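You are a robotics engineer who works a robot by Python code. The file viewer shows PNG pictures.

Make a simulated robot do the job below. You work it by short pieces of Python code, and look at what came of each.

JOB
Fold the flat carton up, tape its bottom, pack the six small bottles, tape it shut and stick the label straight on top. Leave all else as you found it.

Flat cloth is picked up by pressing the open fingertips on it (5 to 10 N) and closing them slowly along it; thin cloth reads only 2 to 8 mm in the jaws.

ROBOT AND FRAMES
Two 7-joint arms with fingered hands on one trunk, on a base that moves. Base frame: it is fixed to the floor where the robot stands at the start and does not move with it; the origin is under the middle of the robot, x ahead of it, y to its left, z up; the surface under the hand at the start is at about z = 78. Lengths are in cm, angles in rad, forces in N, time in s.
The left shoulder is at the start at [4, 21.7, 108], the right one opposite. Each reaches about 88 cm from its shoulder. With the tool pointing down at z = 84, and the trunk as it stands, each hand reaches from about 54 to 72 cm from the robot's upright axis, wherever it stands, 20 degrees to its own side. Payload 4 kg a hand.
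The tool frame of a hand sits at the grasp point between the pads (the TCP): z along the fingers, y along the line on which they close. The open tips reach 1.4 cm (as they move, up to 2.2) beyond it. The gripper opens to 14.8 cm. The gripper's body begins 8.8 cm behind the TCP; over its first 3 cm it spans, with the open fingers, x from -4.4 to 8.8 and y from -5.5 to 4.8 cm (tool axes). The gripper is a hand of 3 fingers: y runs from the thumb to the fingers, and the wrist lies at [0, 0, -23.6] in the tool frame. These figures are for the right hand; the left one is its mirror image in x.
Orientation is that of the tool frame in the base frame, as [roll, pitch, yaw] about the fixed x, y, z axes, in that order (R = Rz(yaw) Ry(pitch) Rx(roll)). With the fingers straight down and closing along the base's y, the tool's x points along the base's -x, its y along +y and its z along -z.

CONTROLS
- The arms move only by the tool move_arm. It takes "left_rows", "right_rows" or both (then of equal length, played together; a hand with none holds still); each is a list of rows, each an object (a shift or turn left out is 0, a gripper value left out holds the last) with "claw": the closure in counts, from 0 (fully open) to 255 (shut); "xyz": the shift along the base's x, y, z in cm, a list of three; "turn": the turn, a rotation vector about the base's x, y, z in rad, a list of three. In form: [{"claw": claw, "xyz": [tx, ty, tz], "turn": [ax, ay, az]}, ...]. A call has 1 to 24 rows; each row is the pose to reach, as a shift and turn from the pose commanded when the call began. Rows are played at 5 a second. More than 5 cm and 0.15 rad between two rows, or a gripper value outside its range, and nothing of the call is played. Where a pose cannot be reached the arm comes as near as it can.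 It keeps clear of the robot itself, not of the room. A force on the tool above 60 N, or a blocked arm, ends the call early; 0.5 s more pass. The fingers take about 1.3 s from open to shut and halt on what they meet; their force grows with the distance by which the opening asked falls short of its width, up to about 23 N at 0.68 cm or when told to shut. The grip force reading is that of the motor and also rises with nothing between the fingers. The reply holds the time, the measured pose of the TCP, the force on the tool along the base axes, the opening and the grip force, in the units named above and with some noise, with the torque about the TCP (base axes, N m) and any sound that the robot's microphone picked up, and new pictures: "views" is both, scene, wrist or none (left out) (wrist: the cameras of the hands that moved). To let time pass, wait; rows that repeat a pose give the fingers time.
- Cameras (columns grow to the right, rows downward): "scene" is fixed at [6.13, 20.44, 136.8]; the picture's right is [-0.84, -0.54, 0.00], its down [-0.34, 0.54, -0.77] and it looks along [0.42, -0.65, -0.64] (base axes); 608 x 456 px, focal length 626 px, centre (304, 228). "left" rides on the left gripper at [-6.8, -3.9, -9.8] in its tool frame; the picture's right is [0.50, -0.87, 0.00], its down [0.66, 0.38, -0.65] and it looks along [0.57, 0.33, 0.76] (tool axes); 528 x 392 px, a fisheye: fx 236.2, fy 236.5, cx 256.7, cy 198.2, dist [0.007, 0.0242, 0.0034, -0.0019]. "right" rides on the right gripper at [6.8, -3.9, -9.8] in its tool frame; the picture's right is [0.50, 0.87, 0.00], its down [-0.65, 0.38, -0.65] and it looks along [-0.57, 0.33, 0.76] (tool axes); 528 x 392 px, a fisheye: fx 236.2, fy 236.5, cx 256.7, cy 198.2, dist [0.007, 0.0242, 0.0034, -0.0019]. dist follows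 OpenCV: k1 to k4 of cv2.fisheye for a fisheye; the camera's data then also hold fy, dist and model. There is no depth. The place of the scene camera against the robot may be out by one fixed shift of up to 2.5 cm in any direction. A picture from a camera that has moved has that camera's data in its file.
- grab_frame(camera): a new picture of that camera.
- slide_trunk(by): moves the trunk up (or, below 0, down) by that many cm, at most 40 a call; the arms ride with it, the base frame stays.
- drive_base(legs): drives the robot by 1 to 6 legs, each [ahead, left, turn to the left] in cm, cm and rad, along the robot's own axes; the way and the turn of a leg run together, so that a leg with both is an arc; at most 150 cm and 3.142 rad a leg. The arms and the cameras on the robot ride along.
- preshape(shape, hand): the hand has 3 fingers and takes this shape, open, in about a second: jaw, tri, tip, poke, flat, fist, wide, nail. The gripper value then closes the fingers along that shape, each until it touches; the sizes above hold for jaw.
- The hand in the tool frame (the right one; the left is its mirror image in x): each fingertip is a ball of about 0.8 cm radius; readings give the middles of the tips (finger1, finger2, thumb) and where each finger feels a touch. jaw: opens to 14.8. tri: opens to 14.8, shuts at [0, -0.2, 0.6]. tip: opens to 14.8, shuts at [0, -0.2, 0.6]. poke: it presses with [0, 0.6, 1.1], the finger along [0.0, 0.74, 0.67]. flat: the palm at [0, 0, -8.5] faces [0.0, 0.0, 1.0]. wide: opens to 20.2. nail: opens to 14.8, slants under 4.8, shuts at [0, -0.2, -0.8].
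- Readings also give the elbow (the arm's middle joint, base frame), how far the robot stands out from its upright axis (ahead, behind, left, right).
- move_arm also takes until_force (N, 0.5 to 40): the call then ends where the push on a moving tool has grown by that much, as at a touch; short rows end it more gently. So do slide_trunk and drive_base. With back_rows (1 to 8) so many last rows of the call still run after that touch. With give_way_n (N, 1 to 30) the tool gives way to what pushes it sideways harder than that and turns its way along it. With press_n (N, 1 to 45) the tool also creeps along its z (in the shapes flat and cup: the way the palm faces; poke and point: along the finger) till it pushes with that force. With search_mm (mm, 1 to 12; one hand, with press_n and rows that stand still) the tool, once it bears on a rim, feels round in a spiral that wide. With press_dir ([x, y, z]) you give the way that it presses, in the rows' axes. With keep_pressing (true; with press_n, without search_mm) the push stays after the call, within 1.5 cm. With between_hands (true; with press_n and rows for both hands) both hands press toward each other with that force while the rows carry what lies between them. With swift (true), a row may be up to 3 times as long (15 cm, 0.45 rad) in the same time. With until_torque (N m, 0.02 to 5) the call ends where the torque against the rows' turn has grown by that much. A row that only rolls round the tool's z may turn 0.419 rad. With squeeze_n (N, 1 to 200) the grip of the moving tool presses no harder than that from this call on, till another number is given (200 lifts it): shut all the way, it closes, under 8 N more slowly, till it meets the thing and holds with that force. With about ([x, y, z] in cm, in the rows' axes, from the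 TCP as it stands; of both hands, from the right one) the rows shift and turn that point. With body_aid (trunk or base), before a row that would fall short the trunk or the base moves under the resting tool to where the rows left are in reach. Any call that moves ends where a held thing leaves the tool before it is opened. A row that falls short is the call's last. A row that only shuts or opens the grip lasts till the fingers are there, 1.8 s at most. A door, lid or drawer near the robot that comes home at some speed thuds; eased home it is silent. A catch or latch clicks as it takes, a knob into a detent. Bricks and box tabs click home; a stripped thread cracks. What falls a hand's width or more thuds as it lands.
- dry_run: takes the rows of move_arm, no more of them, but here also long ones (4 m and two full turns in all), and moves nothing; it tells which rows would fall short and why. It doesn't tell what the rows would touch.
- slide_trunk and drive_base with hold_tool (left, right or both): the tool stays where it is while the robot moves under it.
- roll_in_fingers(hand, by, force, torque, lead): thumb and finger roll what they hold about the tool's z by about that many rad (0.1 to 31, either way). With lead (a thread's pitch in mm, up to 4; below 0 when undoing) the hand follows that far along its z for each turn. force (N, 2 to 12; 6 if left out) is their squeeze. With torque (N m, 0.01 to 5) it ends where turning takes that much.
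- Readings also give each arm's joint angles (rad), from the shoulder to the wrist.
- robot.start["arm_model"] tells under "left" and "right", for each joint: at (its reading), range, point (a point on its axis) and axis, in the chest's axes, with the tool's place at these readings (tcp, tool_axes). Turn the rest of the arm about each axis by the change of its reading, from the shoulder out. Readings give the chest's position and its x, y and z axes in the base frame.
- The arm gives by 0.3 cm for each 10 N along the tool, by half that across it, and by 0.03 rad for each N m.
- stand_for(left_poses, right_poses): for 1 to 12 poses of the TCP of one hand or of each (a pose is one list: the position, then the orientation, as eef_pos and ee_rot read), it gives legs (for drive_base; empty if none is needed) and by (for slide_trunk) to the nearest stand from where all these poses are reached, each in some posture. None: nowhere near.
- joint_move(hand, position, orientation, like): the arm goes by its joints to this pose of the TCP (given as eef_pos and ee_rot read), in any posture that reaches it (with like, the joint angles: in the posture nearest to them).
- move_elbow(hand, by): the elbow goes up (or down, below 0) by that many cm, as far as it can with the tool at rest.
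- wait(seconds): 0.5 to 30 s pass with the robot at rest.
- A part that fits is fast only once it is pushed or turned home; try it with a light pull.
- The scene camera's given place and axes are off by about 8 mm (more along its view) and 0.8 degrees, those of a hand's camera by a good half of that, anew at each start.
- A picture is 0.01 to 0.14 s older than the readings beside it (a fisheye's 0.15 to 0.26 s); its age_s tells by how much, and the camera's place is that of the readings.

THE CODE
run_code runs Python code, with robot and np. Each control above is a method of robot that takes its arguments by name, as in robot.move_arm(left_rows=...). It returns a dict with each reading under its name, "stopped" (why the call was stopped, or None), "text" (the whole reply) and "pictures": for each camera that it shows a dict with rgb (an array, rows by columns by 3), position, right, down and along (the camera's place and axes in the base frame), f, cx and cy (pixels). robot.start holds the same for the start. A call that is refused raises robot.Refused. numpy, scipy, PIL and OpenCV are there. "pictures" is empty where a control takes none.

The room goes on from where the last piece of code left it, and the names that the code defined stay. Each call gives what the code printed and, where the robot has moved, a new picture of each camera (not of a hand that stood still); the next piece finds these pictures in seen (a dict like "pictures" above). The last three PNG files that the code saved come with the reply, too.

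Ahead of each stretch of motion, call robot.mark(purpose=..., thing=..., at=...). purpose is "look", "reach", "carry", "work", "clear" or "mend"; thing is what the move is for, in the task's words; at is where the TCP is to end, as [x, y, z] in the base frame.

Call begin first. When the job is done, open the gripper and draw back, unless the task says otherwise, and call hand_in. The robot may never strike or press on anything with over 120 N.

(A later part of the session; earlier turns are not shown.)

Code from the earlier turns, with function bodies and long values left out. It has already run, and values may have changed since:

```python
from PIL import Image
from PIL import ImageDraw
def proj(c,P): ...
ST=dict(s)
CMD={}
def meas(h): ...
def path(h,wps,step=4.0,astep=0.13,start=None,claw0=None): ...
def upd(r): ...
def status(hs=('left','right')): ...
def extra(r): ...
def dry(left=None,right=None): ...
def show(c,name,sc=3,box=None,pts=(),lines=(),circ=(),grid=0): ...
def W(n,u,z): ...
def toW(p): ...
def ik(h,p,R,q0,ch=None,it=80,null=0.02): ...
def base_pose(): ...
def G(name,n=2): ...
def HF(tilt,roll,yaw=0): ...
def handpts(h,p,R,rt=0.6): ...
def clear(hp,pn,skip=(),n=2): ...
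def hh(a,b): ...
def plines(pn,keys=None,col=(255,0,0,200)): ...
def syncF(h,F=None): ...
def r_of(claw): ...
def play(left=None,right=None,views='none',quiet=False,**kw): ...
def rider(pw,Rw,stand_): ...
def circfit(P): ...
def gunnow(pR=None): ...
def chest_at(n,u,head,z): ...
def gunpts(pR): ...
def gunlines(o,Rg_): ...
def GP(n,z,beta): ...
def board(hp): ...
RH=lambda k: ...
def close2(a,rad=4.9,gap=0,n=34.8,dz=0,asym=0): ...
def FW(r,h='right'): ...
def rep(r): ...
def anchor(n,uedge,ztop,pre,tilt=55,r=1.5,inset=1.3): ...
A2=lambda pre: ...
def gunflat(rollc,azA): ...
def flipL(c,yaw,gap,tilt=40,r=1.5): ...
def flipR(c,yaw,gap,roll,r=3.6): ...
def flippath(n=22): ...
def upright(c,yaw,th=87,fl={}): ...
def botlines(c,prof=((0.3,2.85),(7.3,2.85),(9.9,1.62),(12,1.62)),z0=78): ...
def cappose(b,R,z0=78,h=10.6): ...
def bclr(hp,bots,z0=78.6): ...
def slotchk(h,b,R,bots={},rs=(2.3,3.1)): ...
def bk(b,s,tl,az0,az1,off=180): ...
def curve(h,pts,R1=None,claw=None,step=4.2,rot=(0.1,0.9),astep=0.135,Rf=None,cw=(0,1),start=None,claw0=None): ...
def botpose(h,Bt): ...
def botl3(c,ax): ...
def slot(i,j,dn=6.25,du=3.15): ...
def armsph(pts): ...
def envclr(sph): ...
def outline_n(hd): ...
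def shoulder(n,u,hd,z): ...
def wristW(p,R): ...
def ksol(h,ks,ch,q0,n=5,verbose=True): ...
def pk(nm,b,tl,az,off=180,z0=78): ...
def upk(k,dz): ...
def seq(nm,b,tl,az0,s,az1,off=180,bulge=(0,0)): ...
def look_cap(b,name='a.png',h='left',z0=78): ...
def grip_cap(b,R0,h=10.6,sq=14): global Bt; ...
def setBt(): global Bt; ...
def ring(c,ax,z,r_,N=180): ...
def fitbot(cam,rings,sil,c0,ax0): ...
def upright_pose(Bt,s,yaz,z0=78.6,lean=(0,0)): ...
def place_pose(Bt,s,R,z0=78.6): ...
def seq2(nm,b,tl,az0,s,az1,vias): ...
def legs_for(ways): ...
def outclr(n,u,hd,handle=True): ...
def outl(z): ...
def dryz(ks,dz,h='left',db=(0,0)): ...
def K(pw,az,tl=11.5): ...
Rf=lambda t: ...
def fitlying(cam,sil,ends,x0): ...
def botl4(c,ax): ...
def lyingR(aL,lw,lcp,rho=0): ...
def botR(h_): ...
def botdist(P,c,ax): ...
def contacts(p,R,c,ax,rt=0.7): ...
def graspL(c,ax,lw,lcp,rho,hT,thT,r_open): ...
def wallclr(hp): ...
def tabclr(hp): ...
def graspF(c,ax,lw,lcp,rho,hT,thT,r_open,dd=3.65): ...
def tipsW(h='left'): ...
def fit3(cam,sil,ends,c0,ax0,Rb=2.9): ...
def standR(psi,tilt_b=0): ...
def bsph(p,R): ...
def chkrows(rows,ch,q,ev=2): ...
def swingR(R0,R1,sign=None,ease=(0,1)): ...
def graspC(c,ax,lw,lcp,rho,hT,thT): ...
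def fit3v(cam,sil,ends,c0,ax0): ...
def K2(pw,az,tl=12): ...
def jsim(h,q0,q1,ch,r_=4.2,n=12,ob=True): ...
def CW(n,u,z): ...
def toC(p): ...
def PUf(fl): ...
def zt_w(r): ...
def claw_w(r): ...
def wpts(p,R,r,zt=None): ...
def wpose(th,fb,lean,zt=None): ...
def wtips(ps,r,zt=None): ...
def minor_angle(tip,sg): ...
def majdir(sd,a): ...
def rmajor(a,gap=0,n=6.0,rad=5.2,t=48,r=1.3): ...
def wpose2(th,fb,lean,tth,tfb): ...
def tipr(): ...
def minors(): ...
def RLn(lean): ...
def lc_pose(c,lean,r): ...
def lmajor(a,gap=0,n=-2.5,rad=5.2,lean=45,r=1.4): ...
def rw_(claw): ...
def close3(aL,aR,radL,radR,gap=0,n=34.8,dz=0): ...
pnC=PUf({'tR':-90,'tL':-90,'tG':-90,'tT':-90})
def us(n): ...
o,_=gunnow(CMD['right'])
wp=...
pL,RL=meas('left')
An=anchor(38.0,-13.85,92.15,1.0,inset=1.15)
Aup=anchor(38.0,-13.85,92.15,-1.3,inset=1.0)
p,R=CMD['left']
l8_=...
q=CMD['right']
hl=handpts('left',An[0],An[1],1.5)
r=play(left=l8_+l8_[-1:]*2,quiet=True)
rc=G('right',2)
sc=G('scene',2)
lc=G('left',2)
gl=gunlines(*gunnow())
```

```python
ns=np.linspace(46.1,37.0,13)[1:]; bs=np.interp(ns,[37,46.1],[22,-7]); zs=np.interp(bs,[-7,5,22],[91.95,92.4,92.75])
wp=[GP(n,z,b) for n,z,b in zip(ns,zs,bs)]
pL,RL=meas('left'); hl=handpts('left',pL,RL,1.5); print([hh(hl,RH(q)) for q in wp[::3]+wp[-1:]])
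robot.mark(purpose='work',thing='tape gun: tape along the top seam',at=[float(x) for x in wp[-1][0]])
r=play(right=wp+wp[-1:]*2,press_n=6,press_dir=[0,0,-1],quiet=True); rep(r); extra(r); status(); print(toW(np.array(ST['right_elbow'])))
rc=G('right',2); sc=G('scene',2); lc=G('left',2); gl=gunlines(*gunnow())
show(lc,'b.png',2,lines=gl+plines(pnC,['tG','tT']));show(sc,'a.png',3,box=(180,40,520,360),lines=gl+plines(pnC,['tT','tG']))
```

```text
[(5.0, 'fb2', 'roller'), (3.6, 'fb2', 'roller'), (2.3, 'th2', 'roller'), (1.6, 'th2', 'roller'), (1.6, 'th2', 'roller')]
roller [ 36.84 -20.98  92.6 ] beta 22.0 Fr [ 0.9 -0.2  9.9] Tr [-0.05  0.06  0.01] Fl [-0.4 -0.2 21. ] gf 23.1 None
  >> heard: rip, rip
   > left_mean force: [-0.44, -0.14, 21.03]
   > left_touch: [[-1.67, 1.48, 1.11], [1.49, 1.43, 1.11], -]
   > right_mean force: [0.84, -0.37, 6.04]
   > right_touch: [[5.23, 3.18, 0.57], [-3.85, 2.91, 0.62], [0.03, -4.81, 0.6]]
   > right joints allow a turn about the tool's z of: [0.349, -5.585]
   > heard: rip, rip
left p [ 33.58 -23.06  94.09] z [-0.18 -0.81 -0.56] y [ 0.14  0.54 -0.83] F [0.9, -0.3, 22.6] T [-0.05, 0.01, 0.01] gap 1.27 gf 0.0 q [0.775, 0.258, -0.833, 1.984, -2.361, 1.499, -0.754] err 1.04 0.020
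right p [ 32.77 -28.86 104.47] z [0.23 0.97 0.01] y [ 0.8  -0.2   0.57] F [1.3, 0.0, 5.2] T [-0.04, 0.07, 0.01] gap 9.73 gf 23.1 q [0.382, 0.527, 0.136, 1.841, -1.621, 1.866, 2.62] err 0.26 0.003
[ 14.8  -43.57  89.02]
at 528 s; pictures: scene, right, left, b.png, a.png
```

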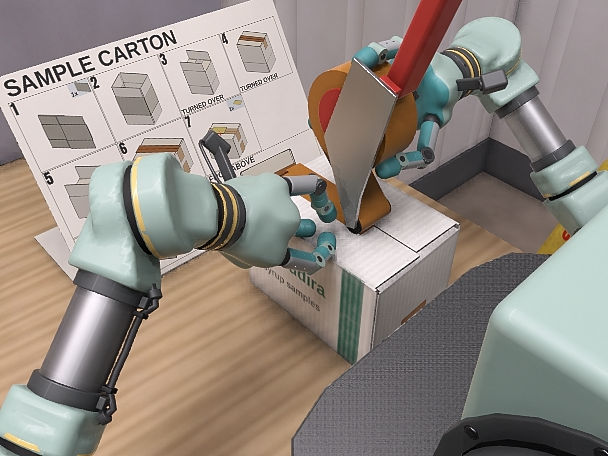

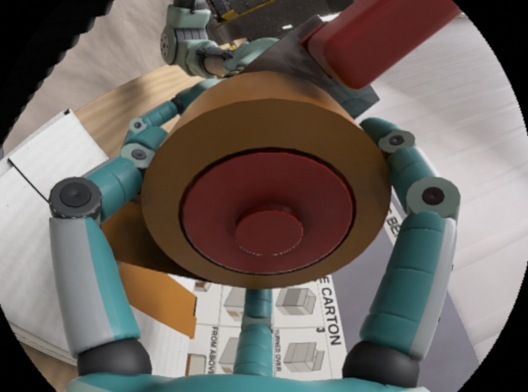

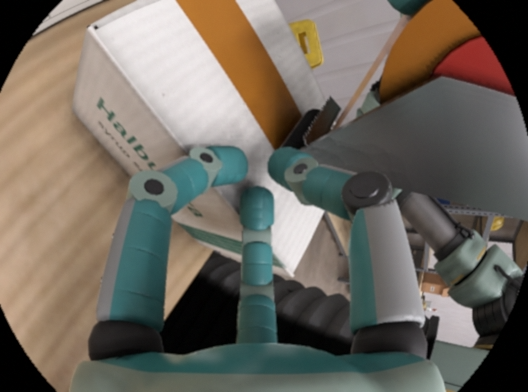

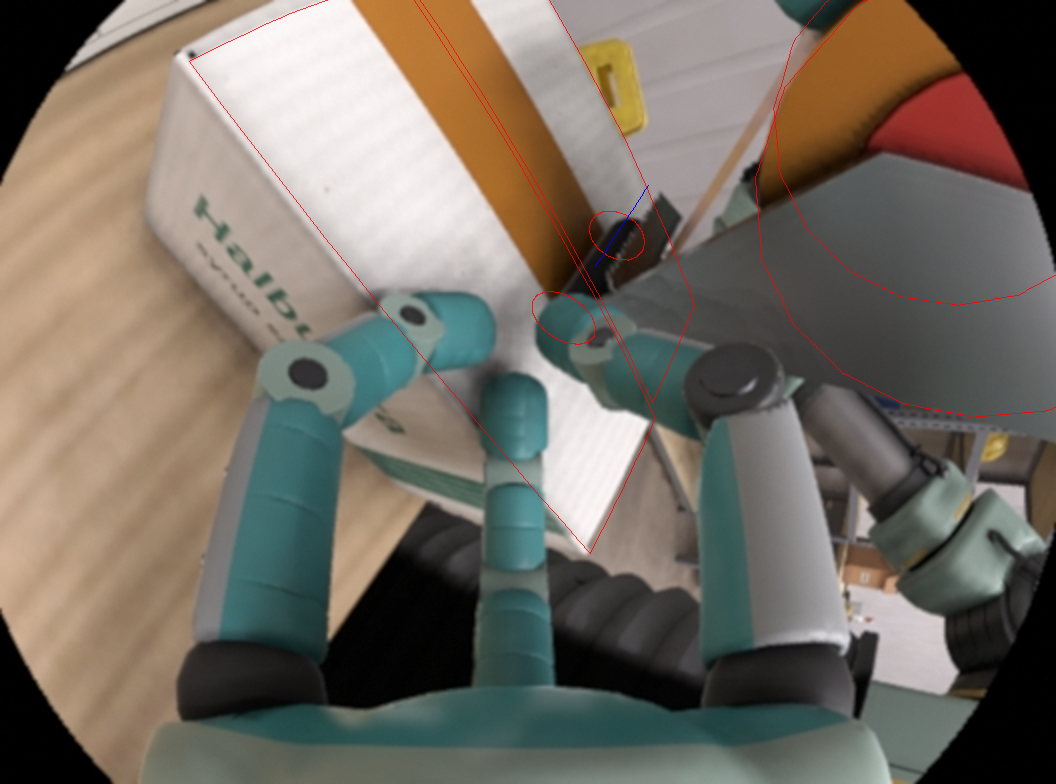

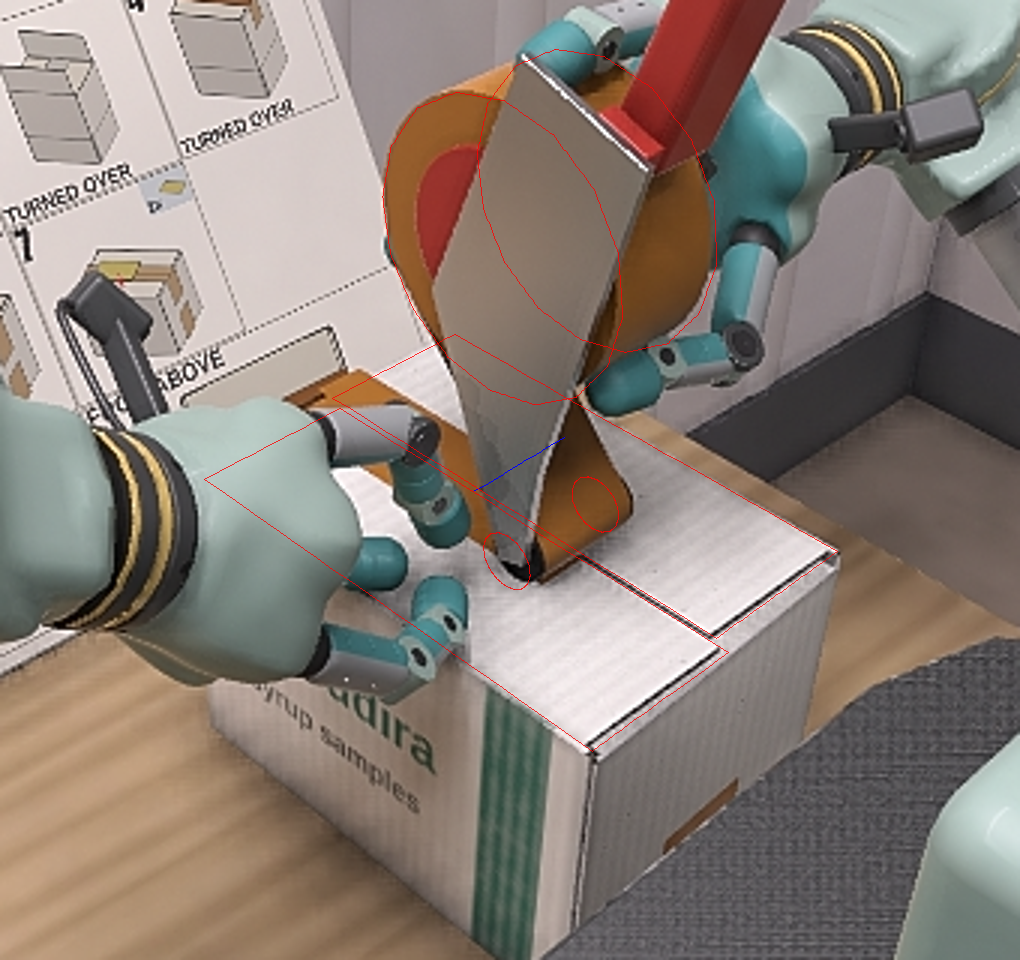

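```python
robot.mark(purpose='work',thing='tape gun: make room for its handle at the near edge',at=[float(x) for x in meas('right')[0]])
r=robot.drive_base(legs=[[-15.0,0,0]],hold_tool='both'); upd(r); rep(r); extra(r); b,h=base_pose(); print(toW(b),np.degrees(h))
syncF('left'); syncF('right'); status(); print(toW(np.array(ST['right_elbow'])),ST['chest position'],[toC(t).round(2) for t in tipsW('left')])
sc=G('scene',2); lc=G('left',2); gl=gunlines(*gunnow())
show(lc,'b.png',2,lines=gl+plines(pnC,['tG','tT']));show(sc,'a.png',3,box=(180,40,560,400),lines=gl+plines(pnC,['tT','tG','R']))
```

```text
roller [ 36.78 -21.    92.63] beta 21.6 Fr [-1.4  0.6  8.9] Tr [0.01 0.29 0.  ] Fl [ 0.1  2.2 18.5] gf 22.8 None
  >> heard: rip
   > left_touch: [[-1.56, 1.55, 1.08], [1.95, 1.47, 1.16], -]
   > right_touch: [[5.0, 3.32, 0.56], [-3.89, 2.76, 0.58], [0.09, -4.96, 0.61]]
   > heard: rip
[-18.49  -3.18   0.  ] -13.006141949469688
left p [ 33.8  -23.05  94.14] z [-0.19 -0.81 -0.56] y [ 0.13  0.55 -0.83] F [0.6, 2.1, 18.5] T [0.07, 0.1, -0.01] gap 1.41 gf 0.0 q [1.005, 0.147, -0.806, 1.312, -2.1, 1.463, -1.201] err 0.42 0.004
right p [ 32.79 -28.9  104.49] z [0.24 0.97 0.01] y [ 0.8  -0.2   0.57] F [-1.2, 0.9, 5.0] T [0.08, 0.28, 0.0] gap 9.74 gf 22.8 q [0.822, 0.49, -0.173, 1.148, -1.7, 1.974, 2.26] err 0.08 0.009
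[ 11.23 -41.58  96.82] [-18.51, 1.22, 116.67] [array([0.3 , 6.61, 1.38]), array([-2.66,  6.29,  1.41]), array([-1.11,  5.15,  3.4 ])]
at 533 s; pictures: scene, b.png, a.png
```

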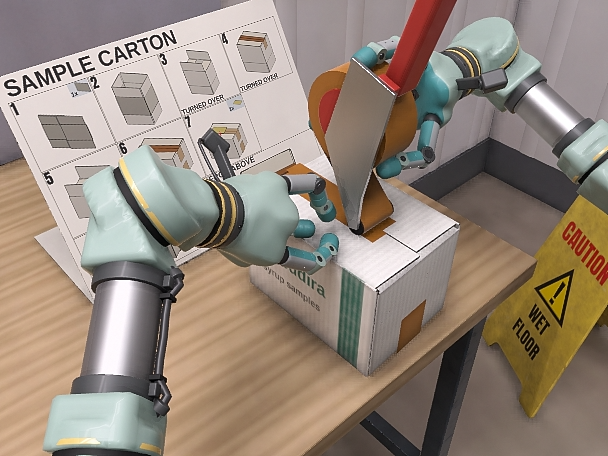

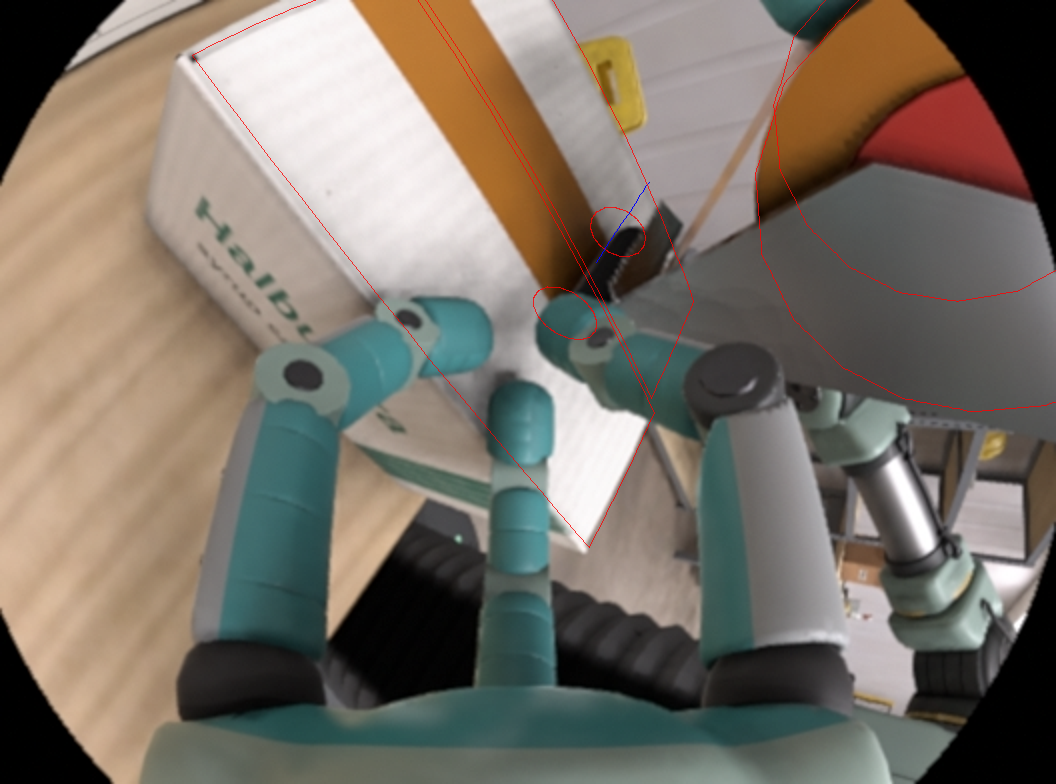

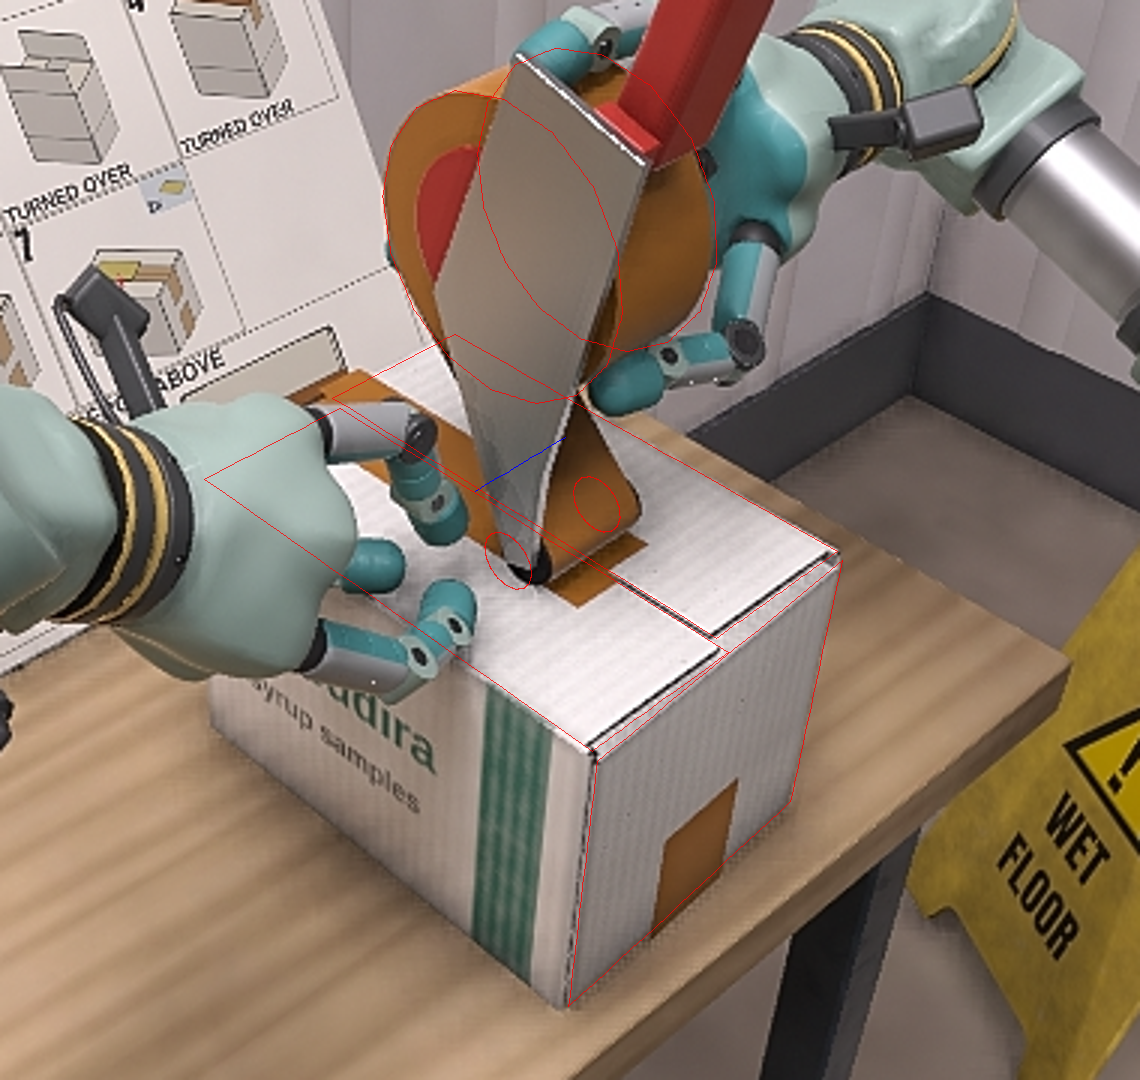

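```python
syncF('right',F=np.array(ST['right_ft_force'])+[0,0,3.9]); o,Rg_=gunnow(CMD['right']); print(o)
ns=np.linspace(o[0],30.2,17)[1:]; bs=np.interp(ns,[30.2,o[0]],[57,22]); zs=np.interp(bs,[22,40,57],[o[2],o[2]+0.4,o[2]+0.4])
wp=[GP(n,z,b) for n,z,b in zip(ns,zs,bs)]
dry(right=wp+[GP(27.6,91.5,58),GP(27.6,86.8,58),GP(27.0,86.8,34)])
robot.mark(purpose='work',thing='tape gun: tape along the top seam',at=[float(x) for x in wp[-1][0]])
r=play(right=wp+wp[-1:]*2,press_n=4.5,press_dir=[0,0,-1],quiet=True); rep(r); extra(r); status(); print(toW(np.array(ST['right_elbow'])))
sc=G('scene',3); lc=G('left',2); gl=gunlines(*gunnow())
show(lc,'b.png',2,lines=gl+plines(pnC,['tG','tT']));show(sc,'a.png',5,box=(300,120,520,340),lines=gl+plines(pnC,['tT','tG','R']))
```

```text
[ 36.91 -21.03  92.49]
every row is in reach
right fingertips at the last pose, as now bent (base frame): [[19.4, -25.2, 105.1], [26.0, -26.8, 98.0], [17.3, -24.6, 94.9]]
roller [ 30.15 -21.21  93.38] beta 56.7 Fr [0.2 0.2 2.4] Tr [ 0.04 -0.21  0.  ] Fl [ 0.4 -0.1  1.2] gf 23.6 None
  >> heard: rip
   > left_mean force: [0.35, -0.14, 1.22]
   > left_touch: [-, [1.69, 1.37, 1.1], -]
   > right_mean force: [0.23, 0.15, -1.52]
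   > right_touch: [[5.1, 3.07, 0.65], [-3.86, 2.66, 0.67], [0.1, -5.1, 0.63]]
   > right joints allow a turn about the tool's z of: [1.047, -4.887]
   > heard: rip
left p [ 33.99 -23.24  93.98] z [-0.18 -0.8  -0.56] y [ 0.13  0.55 -0.83] F [1.3, -0.2, 0.9] T [0.02, 0.01, -0.01] gap 1.34 gf 0.0 q [1.005, 0.148, -0.806, 1.318, -2.098, 1.463, -1.196] err 0.32 0.005
right p [ 19.35 -25.97 104.03] z [0.23 0.97 0.01] y [ 0.34 -0.09  0.94] F [-0.2, 0.0, -1.9] T [-0.01, -0.21, 0.0] gap 9.82 gf 23.6 q [0.401, 0.565, 0.073, 1.798, -1.571, 1.819, 1.981] err 0.55 0.005
[  0.17 -44.17  89.7 ]
at 537 s; pictures: scene, right, b.png, a.png
```

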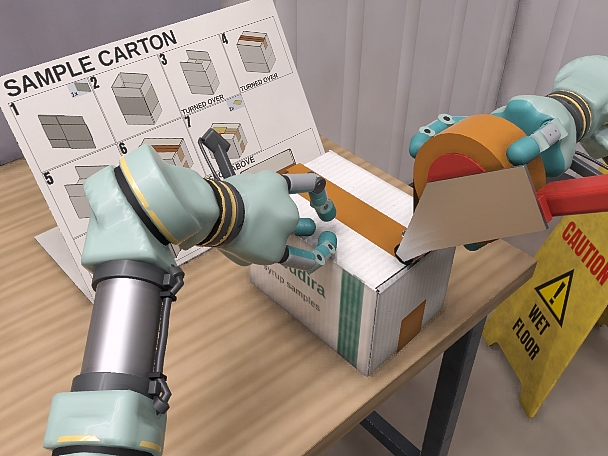

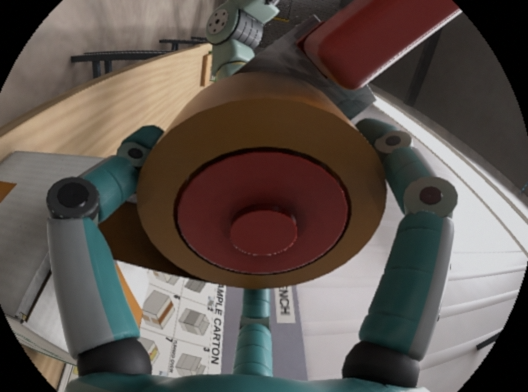

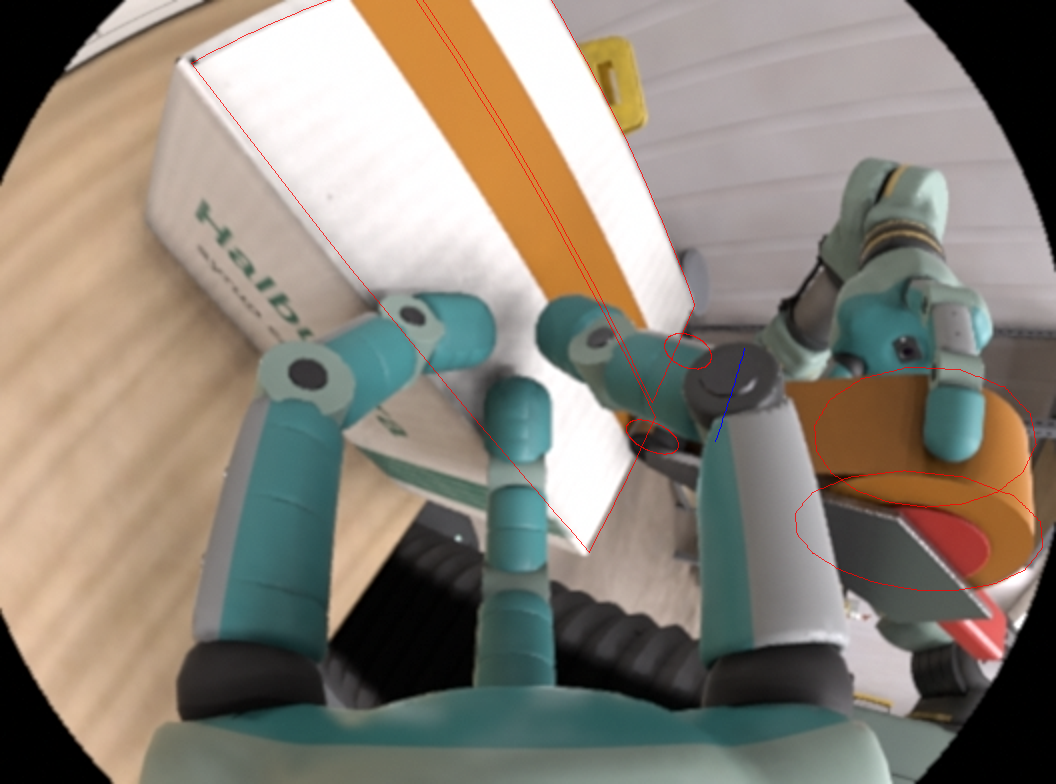

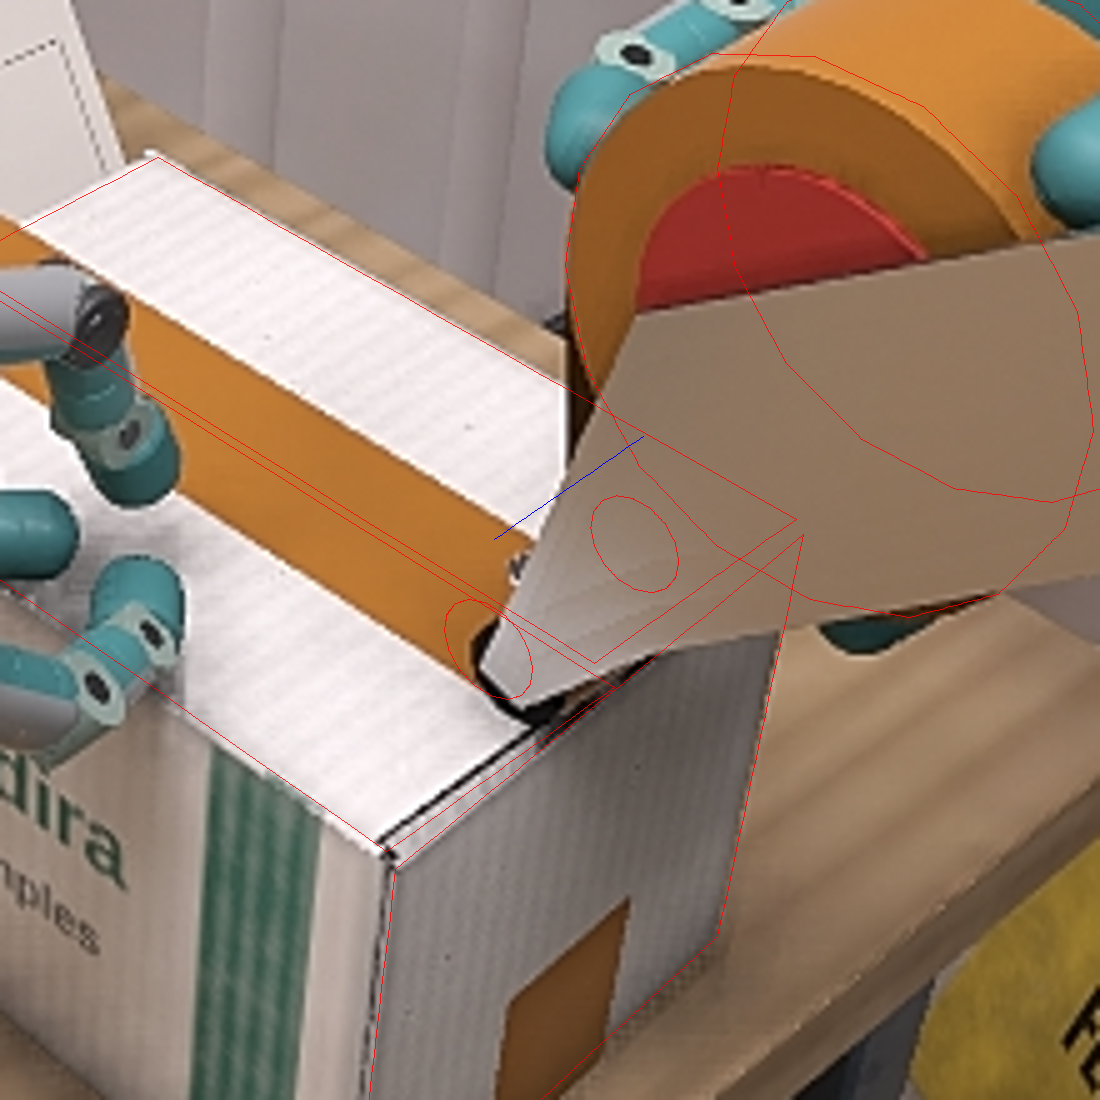

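```python
syncF('left'); syncF('right',F=np.array(ST['right_ft_force'])+[0,0,3.9]); o,_=gunnow(CMD['right']); print(o)
p,R=CMD['left']
r=play(left=path('left',[(p+[0,0,-0.65],R,None,3),(None,None,None,2)]),right=path('right',[GP(30.3,92.75,57)+(3,),(None,None,255,2)]),quiet=True); rep(r)
wp=[GP(29.8,92.8,57),GP(29.35,92.85,57.5),GP(29.0,92.8,58),GP(28.72,92.6,58),GP(28.58,92.25,58),GP(28.55,91.8,58),GP(28.55,91.3,58)]
robot.mark(purpose='work',thing='tape gun: tape over the near edge and down the wall',at=[float(x) for x in GP(28.5,87,58)[0]])
r=play(right=wp+wp[-1:]*2,quiet=True); rep(r); extra(r)
sc=G('scene',3); gl=gunlines(*gunnow())
show(sc,'a.png',5,box=(300,140,520,360),lines=gl+plines(pnC,['tT','tG','R']))
```

```text
[ 30.09 -21.22  93.31]
roller [ 30.31 -20.98  93.16] beta 57.8 Fr [-1.  -0.1  8.4] Tr [-0.08 -0.38 -0.01] Fl [0.3 1.  8.5] gf 23.0 None
  >> heard: rip
roller [ 28.47 -21.08  91.27] beta 57.6 Fr [-2.1 -0.1 -0.1] Tr [-0.03  0.17 -0.04] Fl [ 0.2  0.  12.5] gf 22.9 None
   > left_mean force: [0.17, 0.01, 12.52]
   > left_touch: [[-1.64, 1.45, 1.1], [1.54, 1.43, 1.08], -]
   > right_mean force: [-2.11, 0.35, -4.02]
   > right_touch: [[4.89, 3.0, 0.6], [-4.17, 2.47, 0.53], [0.05, -5.24, 0.64]]
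   > right joints allow a turn about the tool's z of: [1.047, -4.887]
at 541 s; pictures: scene, right, a.png
```

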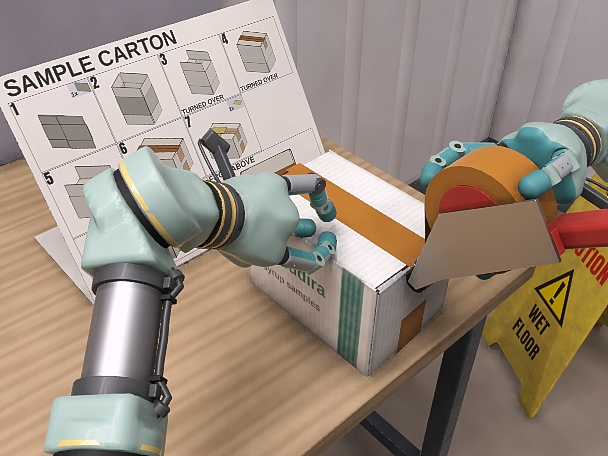

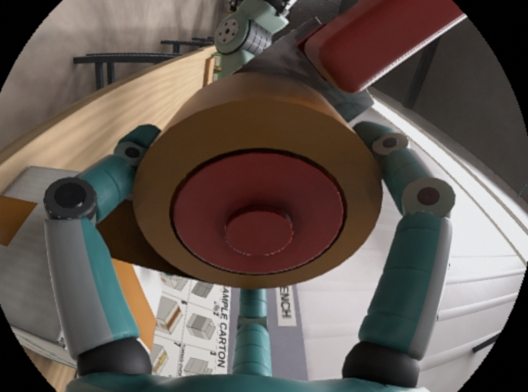

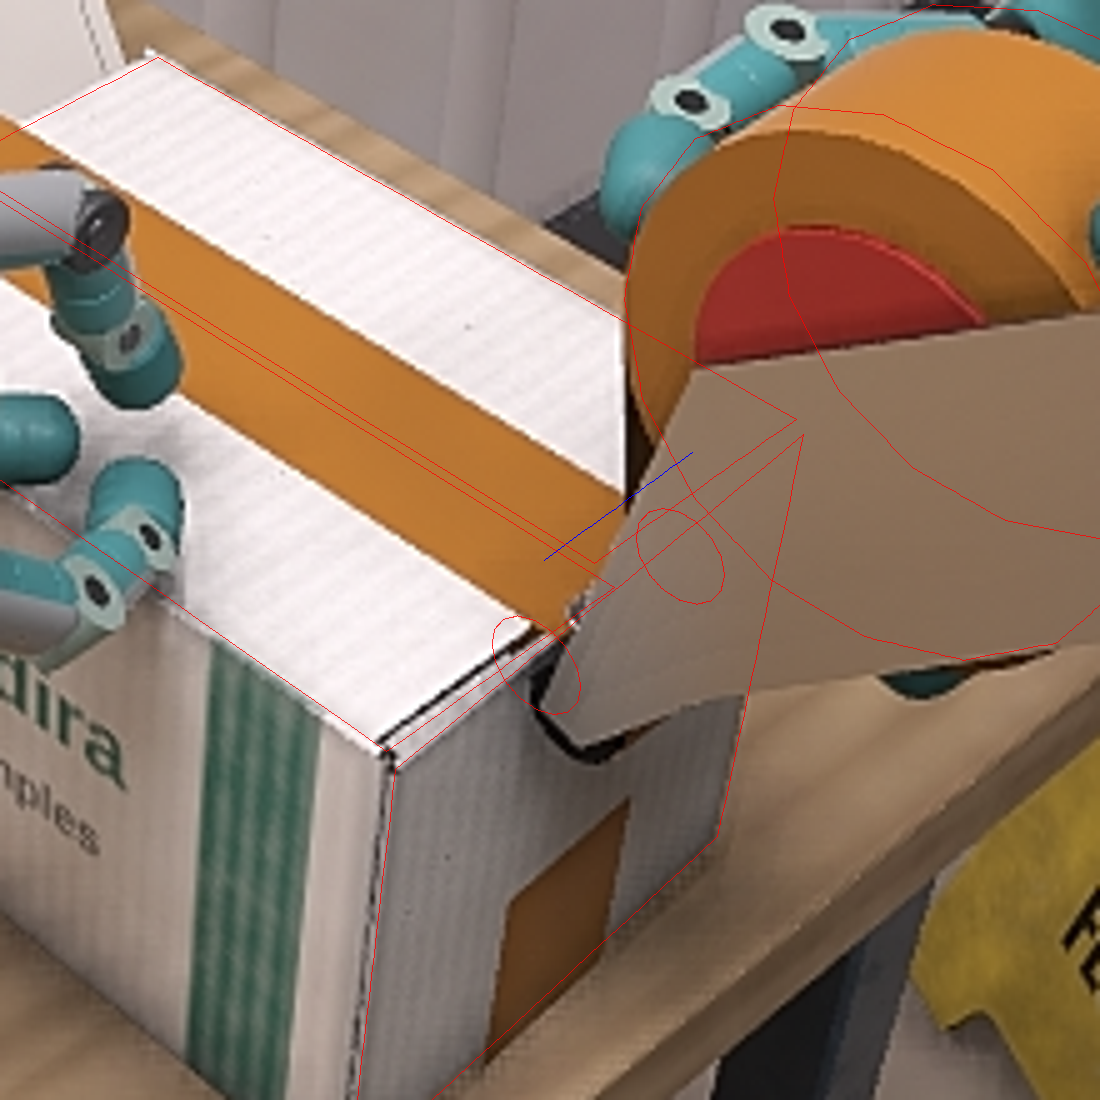

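```python
wp=[GP(28.8,91.5,59),GP(28.85,91.6,60),GP(28.85,91.6,60),GP(28.85,91.6,60)]+[GP(28.85,z,61) for z in np.linspace(91.6,87.5,9)[1:]]
r=play(right=wp+wp[-1:]*2,press_n=6,press_dir=[float(x) for x in W(1,0,0)],quiet=True); rep(r); extra(r)
sc=G('scene',3); gl=gunlines(*gunnow())
show(sc,'a.png',5,box=(300,170,520,390),lines=gl+plines(pnC,['tT','tG','R']))
```

```text
roller [ 28.43 -21.04  87.41] beta 59.6 Fr [-6.8 -0.1  0.3] Tr [0.02 0.62 0.07] Fl [ 0.1 -0.3 11.8] gf 22.8 None
  >> heard: rip, rip
   > left_mean force: [0.05, -0.37, 11.79]
   > left_touch: [[-1.61, 1.38, 1.07], [1.51, 1.39, 1.17], -]
   > right_mean force: [-6.69, 1.43, -3.61]
   > right_touch: [[4.95, 2.87, 0.54], [-3.96, 2.41, 0.64], [0.11, -5.24, 0.6]]
   > right joints allow a turn about the tool's z of: [1.222, -4.712]
   > heard: rip, rip
at 545 s; pictures: scene, right, a.png
```

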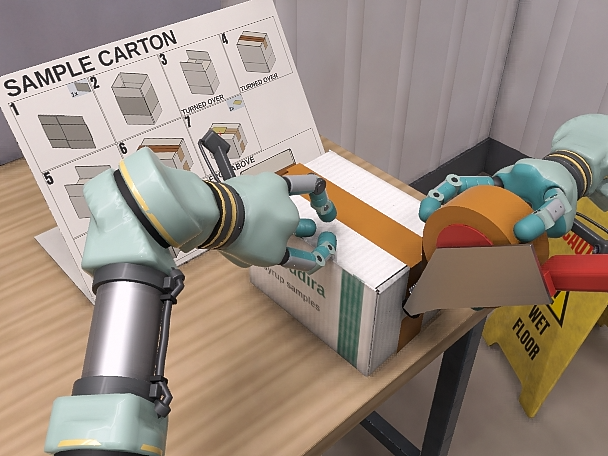

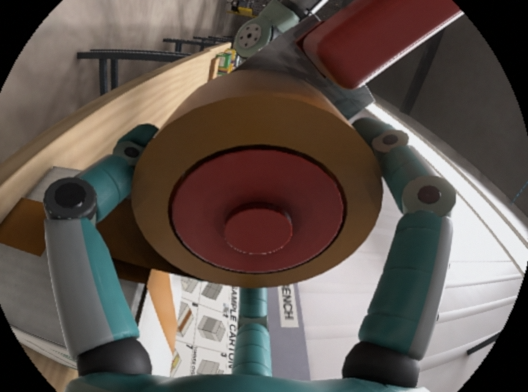

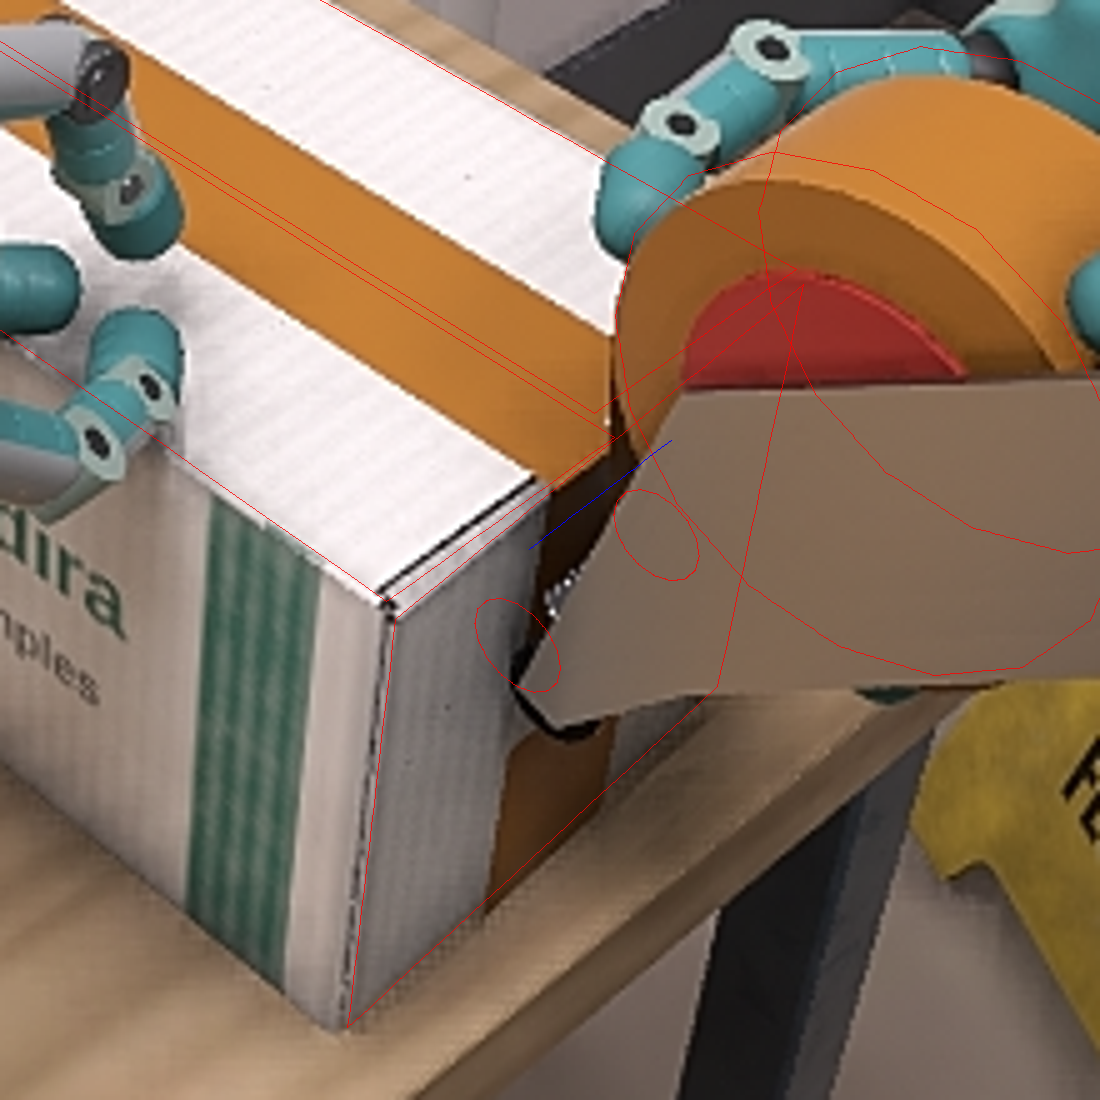

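```python
syncF('right',F=np.array(ST['right_ft_force'])+[0,0,3.9]); o,Rg_=gunnow(CMD['right']); b0=np.degrees(np.arctan2(-Rg_[0,0],Rg_[2,0])); print(o,b0)
wp=[GP(o[0]+0.5*t,o[2]-0.4*t,b0+(37-b0)*t) for t in np.linspace(0,1,9)[1:]]
print(clear([x for x in RH(wp[-1]) if x[2]!='roller'],pnC,n=2))
robot.mark(purpose='work',thing='tape gun: cut the tape',at=[float(x) for x in wp[-1][0]])
r=play(right=wp+wp[-1:]*1,press_n=6,press_dir=[float(x) for x in W(1,0,0)],quiet=True); rep(r); extra(r)
sc=G('scene',3); gl=gunlines(*gunnow())
show(sc,'a.png',5,box=(300,170,520,390),lines=plines(pnC,['tT','tG','R']))
```

```text
[ 28.72 -21.05  87.52] 60.6372957390998
[(1.2, 'roll', 'tT'), (1.4, 'roll', 'tG')]
roller [ 27.87 -20.99  87.12] beta 36.9 Fr [-2.5  0.6  1. ] Tr [0.04 0.11 0.01] Fl [-0.4 -0.3 13.5] gf 23.0 None
  >> heard: snap
   > left_touch: [[-1.56, 1.53, 1.08], [1.54, 1.47, 1.06], -]
   > right_touch: [[5.11, 2.8, 0.51], [-3.96, 2.49, 0.64], [0.1, -5.34, 0.53]]
   > right joints allow a turn about the tool's z of: [0.873, -5.061]
   > heard: snap
at 547 s; pictures: scene, right, a.png
```

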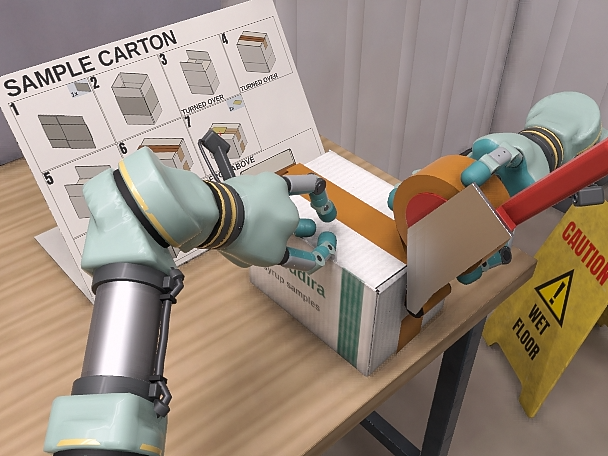

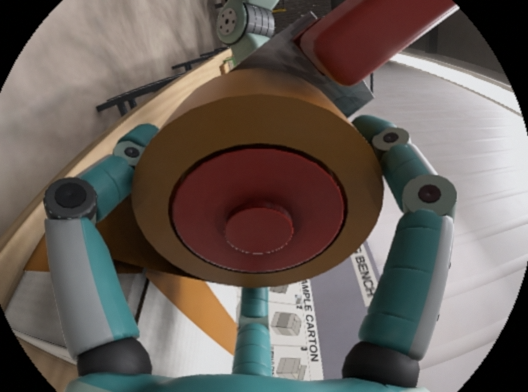

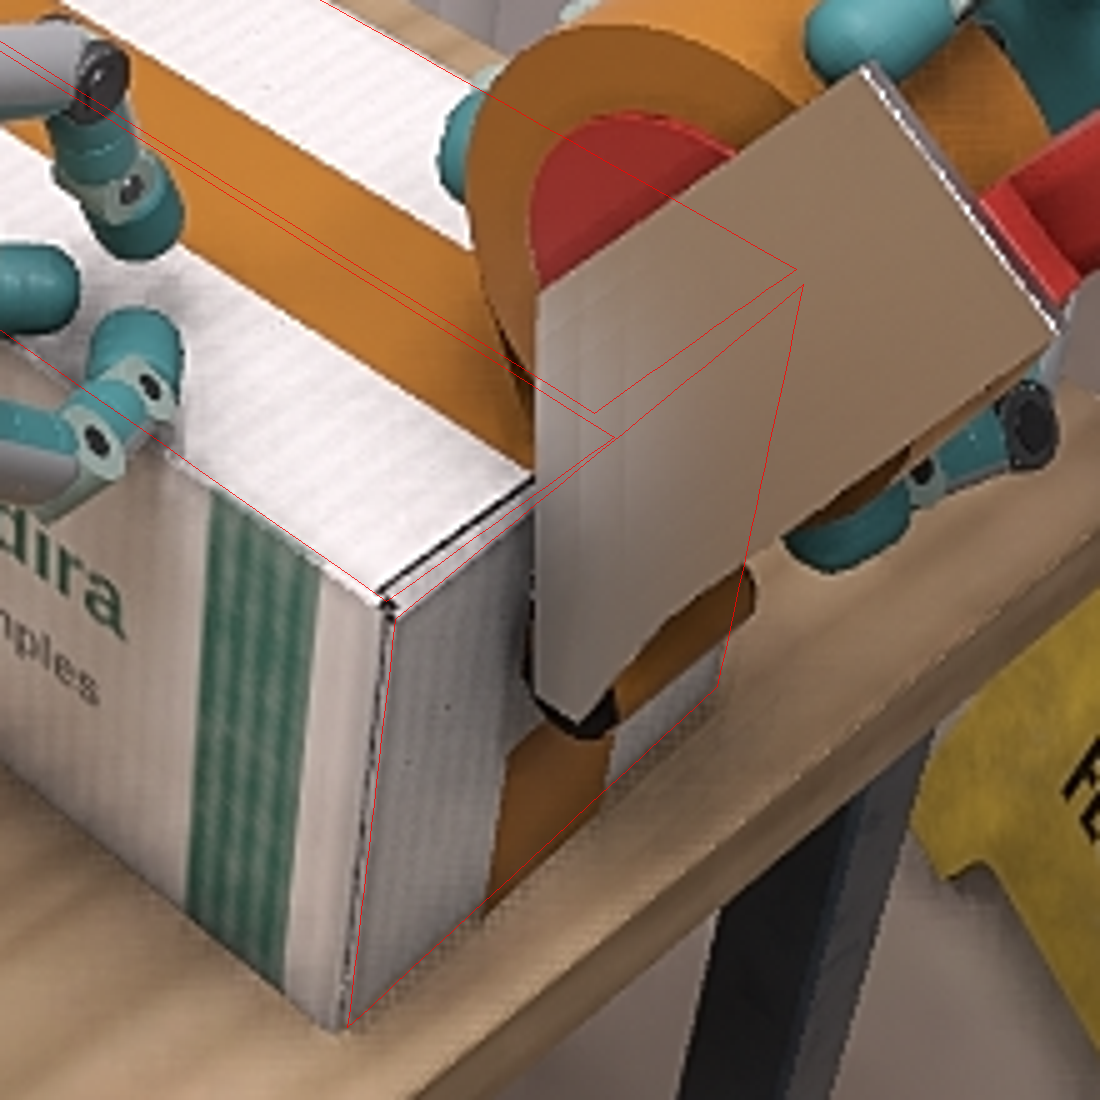

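```python
BG2=(0.0,45.0,15.0)
home=gunflat((57.8,51.9,81.15),282)
hv=(toW(home[0])+[0,0,19],home[1])
RP=rider(hv[0],hv[1],BG2); print(toW(RP[0]))
syncF('right',F=np.array(ST['right_ft_force'])+[0,0,3.9]); syncF('left'); p,R=CMD['right']; print(toW(p))
Rf_=swingR(R,RP[1],sign=-1,ease=(0,0.75))
r8_=curve('right',[p+W(-2.8,0,0.6),p+W(-3.6,0,6),W(26,-19,109.5),W(33,-15,107.5),RP[0]],Rf=Rf_,step=2.6,rot=(0.22,0.98),astep=0.145)
LP=(W(25,19,106),HF(30,90,270)); pl=CMD['left'][0]
l9_=curve('left',[pl+W(0,1.2,2.5),pl+W(-2,9,7),LP[0]],R1=LP[1],step=2.8,rot=(0.2,1))
print(len(r8_),len(l9_))
qR=np.array(ST['right_joint angles']); qL=np.array(ST['left_joint angles'])
for i in range(len(r8_)):
    q=r8_[i]; l=l9_[min(i,len(l9_)-1)]
    qR,ep,er,pR_=ik('right',q[0],q[1],qR); qL,ep2,er2,pL_=ik('left',l[0],l[1],qL)
    if i%3==0 or i==len(r8_)-1:
        hr=RH(q); hl=handpts('left',l[0],l[1],1.5); o,Rg_=gunnow(q[:2])
        print(i,toW(q[0]).round(0),'roller',o.round(0),clear(hr,pnC,n=1),hh(hl+armsph(pL_),hr+armsph(pR_)),'hn %.0f'%min(c[0] for c,r_,n_ in hr),qR.round(1))
dry(left=l9_,right=r8_)
legs,tr=legs_for([BG2]); print(legs,[outclr(*t)[0] for t in tr])
```

```text
[ 39.17 -11.4   99.88]
[ 26.39 -20.71  98.97]
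tilt 90 roll -140
30 15
0 [ 25. -21.  99.] roller [ 27. -21.  87.] [(-1.4, 'roller', 'R')] (6.7, 'th2', 'fb2') hn 12 [ 0.4  0.6 -0.   1.7 -1.5  1.8  2.1]
3 [ 23. -21. 101.] roller [ 25. -21.  89.] [(0.8, 'roller', 'R')] (11.2, 'th2', 'roll') hn 10 [ 0.3  0.6  0.   1.8 -1.5  1.7  2.2]
6 [ 23. -21. 104.] roller [ 25. -21.  93.] [(0.6, 'roller', 'tT')] (15.7, 'th2', 'roll') hn 9 [ 0.4  0.7  0.   1.9 -1.5  1.7  2.3]
9 [ 24. -20. 108.] roller [ 29. -24.  98.] [(2.5, 'roller', 'tG')] (20.2, 'th2', 'roll') hn 7 [ 0.6  0.8 -0.2  1.9 -1.6  1.7  2.2]
12 [ 26. -19. 109.] roller [ 35. -24. 103.] [(7.8, 'roller', 'tG')] (24.8, 'th1', 'roll') hn 8 [ 1.   0.8 -0.5  1.9 -1.7  1.8  2. ]
15 [ 29. -17. 109.] roller [ 40. -21. 106.] [(10.9, 'roller', 'tG')] (27.7, 'th0', 'roll') hn 11 [ 1.3  0.8 -0.8  1.8 -1.9  1.9  1.7]
18 [ 32. -16. 108.] roller [ 44. -17. 108.] [(10.1, 'roll', 'tT')] (26.6, 'th1', 'roll') hn 16 [ 1.6  0.7 -1.2  1.7 -1.9  2.   1.3]
21 [ 34. -14. 107.] roller [ 46. -12. 107.] [(8.7, 'roll', 'T')] (25.6, 'th0', 'fb1') hn 22 [ 1.8  0.5 -1.5  1.5 -2.   2.   1. ]
24 [ 36. -13. 104.] roller [ 47.  -7. 105.] [(6.5, 'roll', 'T')] (24.2, 'th1', 'fb0') hn 30 [ 1.9  0.4 -1.7  1.4 -1.9  2.   0.7]
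27 [ 38. -12. 102.] roller [ 46.  -3. 102.] [(3.9, 'roll', 'T')] (24.1, 'th1', 'fb0') hn 35 [ 1.8  0.3 -1.8  1.3 -1.9  1.9  0.3]
29 [ 39. -11. 100.] roller [ 46.  -1. 100.] [(2.2, 'roll', 'T')] (24.3, 'th2', 'fb0') hn 35 [ 1.8  0.3 -1.8  1.2 -1.9  1.8  0.2]
every row is in reach
left fingertips at the last pose, as now bent (base frame): [[30.1, 12.9, 104.6], [27.7, 13.3, 104.7], [28.4, 11.2, 105.7]]
right fingertips at the last pose, as now bent (base frame): [[32.3, -25.1, 99.3], [33.2, -15.3, 99.4], [41.5, -20.0, 99.3]]
[[24.697095796251265, 45.48726518254286, 0.2619065850398866]] [20.2, 17.6, 15.3, 13.0, 10.9, 8.9, 7.1, 5.4, 3.9, 2.4]
at 547 s; pictures: scene
```

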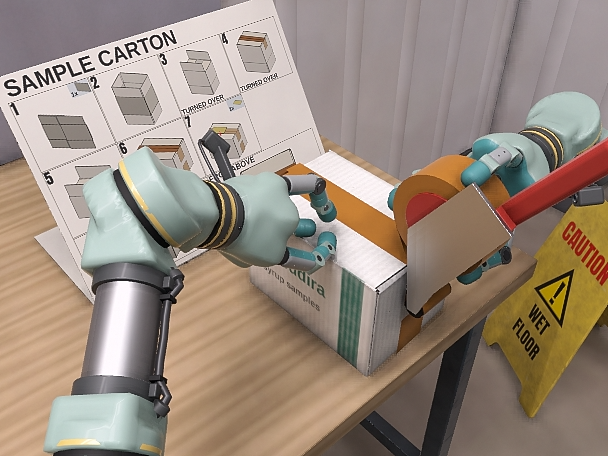

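```python
P_=np.array([87,23.6,85.0]); tiles=[]
for k,v in list(globals().items()):
    if isinstance(v,dict) and 'rgb' in v and 'position' in v and v.get('model')=='fisheye':
        try:
            uv=proj(v,P_); d=np.linalg.norm(np.asarray(v['position'])-P_)
            if 25<uv[0]<500 and 25<uv[1]<370: tiles.append((round(float(d)),k,uv.round(0)))
        except Exception as e: pass
tiles.sort(key=lambda x:x[0]); print(tiles[:20])
I=Image.new('RGB',(1200,900))
for i,(d,k,uv) in enumerate(tiles[:12]):
    s=int(236*13/d); c=Image.fromarray(globals()[k]['rgb']).crop((int(uv[0])-s,int(uv[1])-s,int(uv[0])+s,int(uv[1])+s)).resize((300,300),Image.BICUBIC)
    ImageDraw.Draw(c).text((3,3),k+' '+str(np.asarray(globals()[k]['position']).round(0)),fill=(255,0,0)); I.paste(c,((i%4)*300,(i//4)*300))
I.save('b.png')
```

```text
[(22, 'l20', array([448., 296.])), (22, 'l21', array([438., 304.])), (22, 'l22', array([440., 340.])), (23, 'l18', array([449., 219.])), (23, 'l19', array([445., 295.])), (47, 'l6', array([291., 309.])), (59, 'l1', array([352., 125.])), (65, 'l2', array([245., 157.])), (75, 'cl_', array([134., 329.])), (78, 'cr_', array([ 41., 182.])), (81, 'rc', array([263., 230.])), (81, 'l29', array([333., 314.])), (84, 'l28', array([323., 295.])), (136, 'ct', array([297., 215.]))]
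at 547 s; pictures: b.png
```

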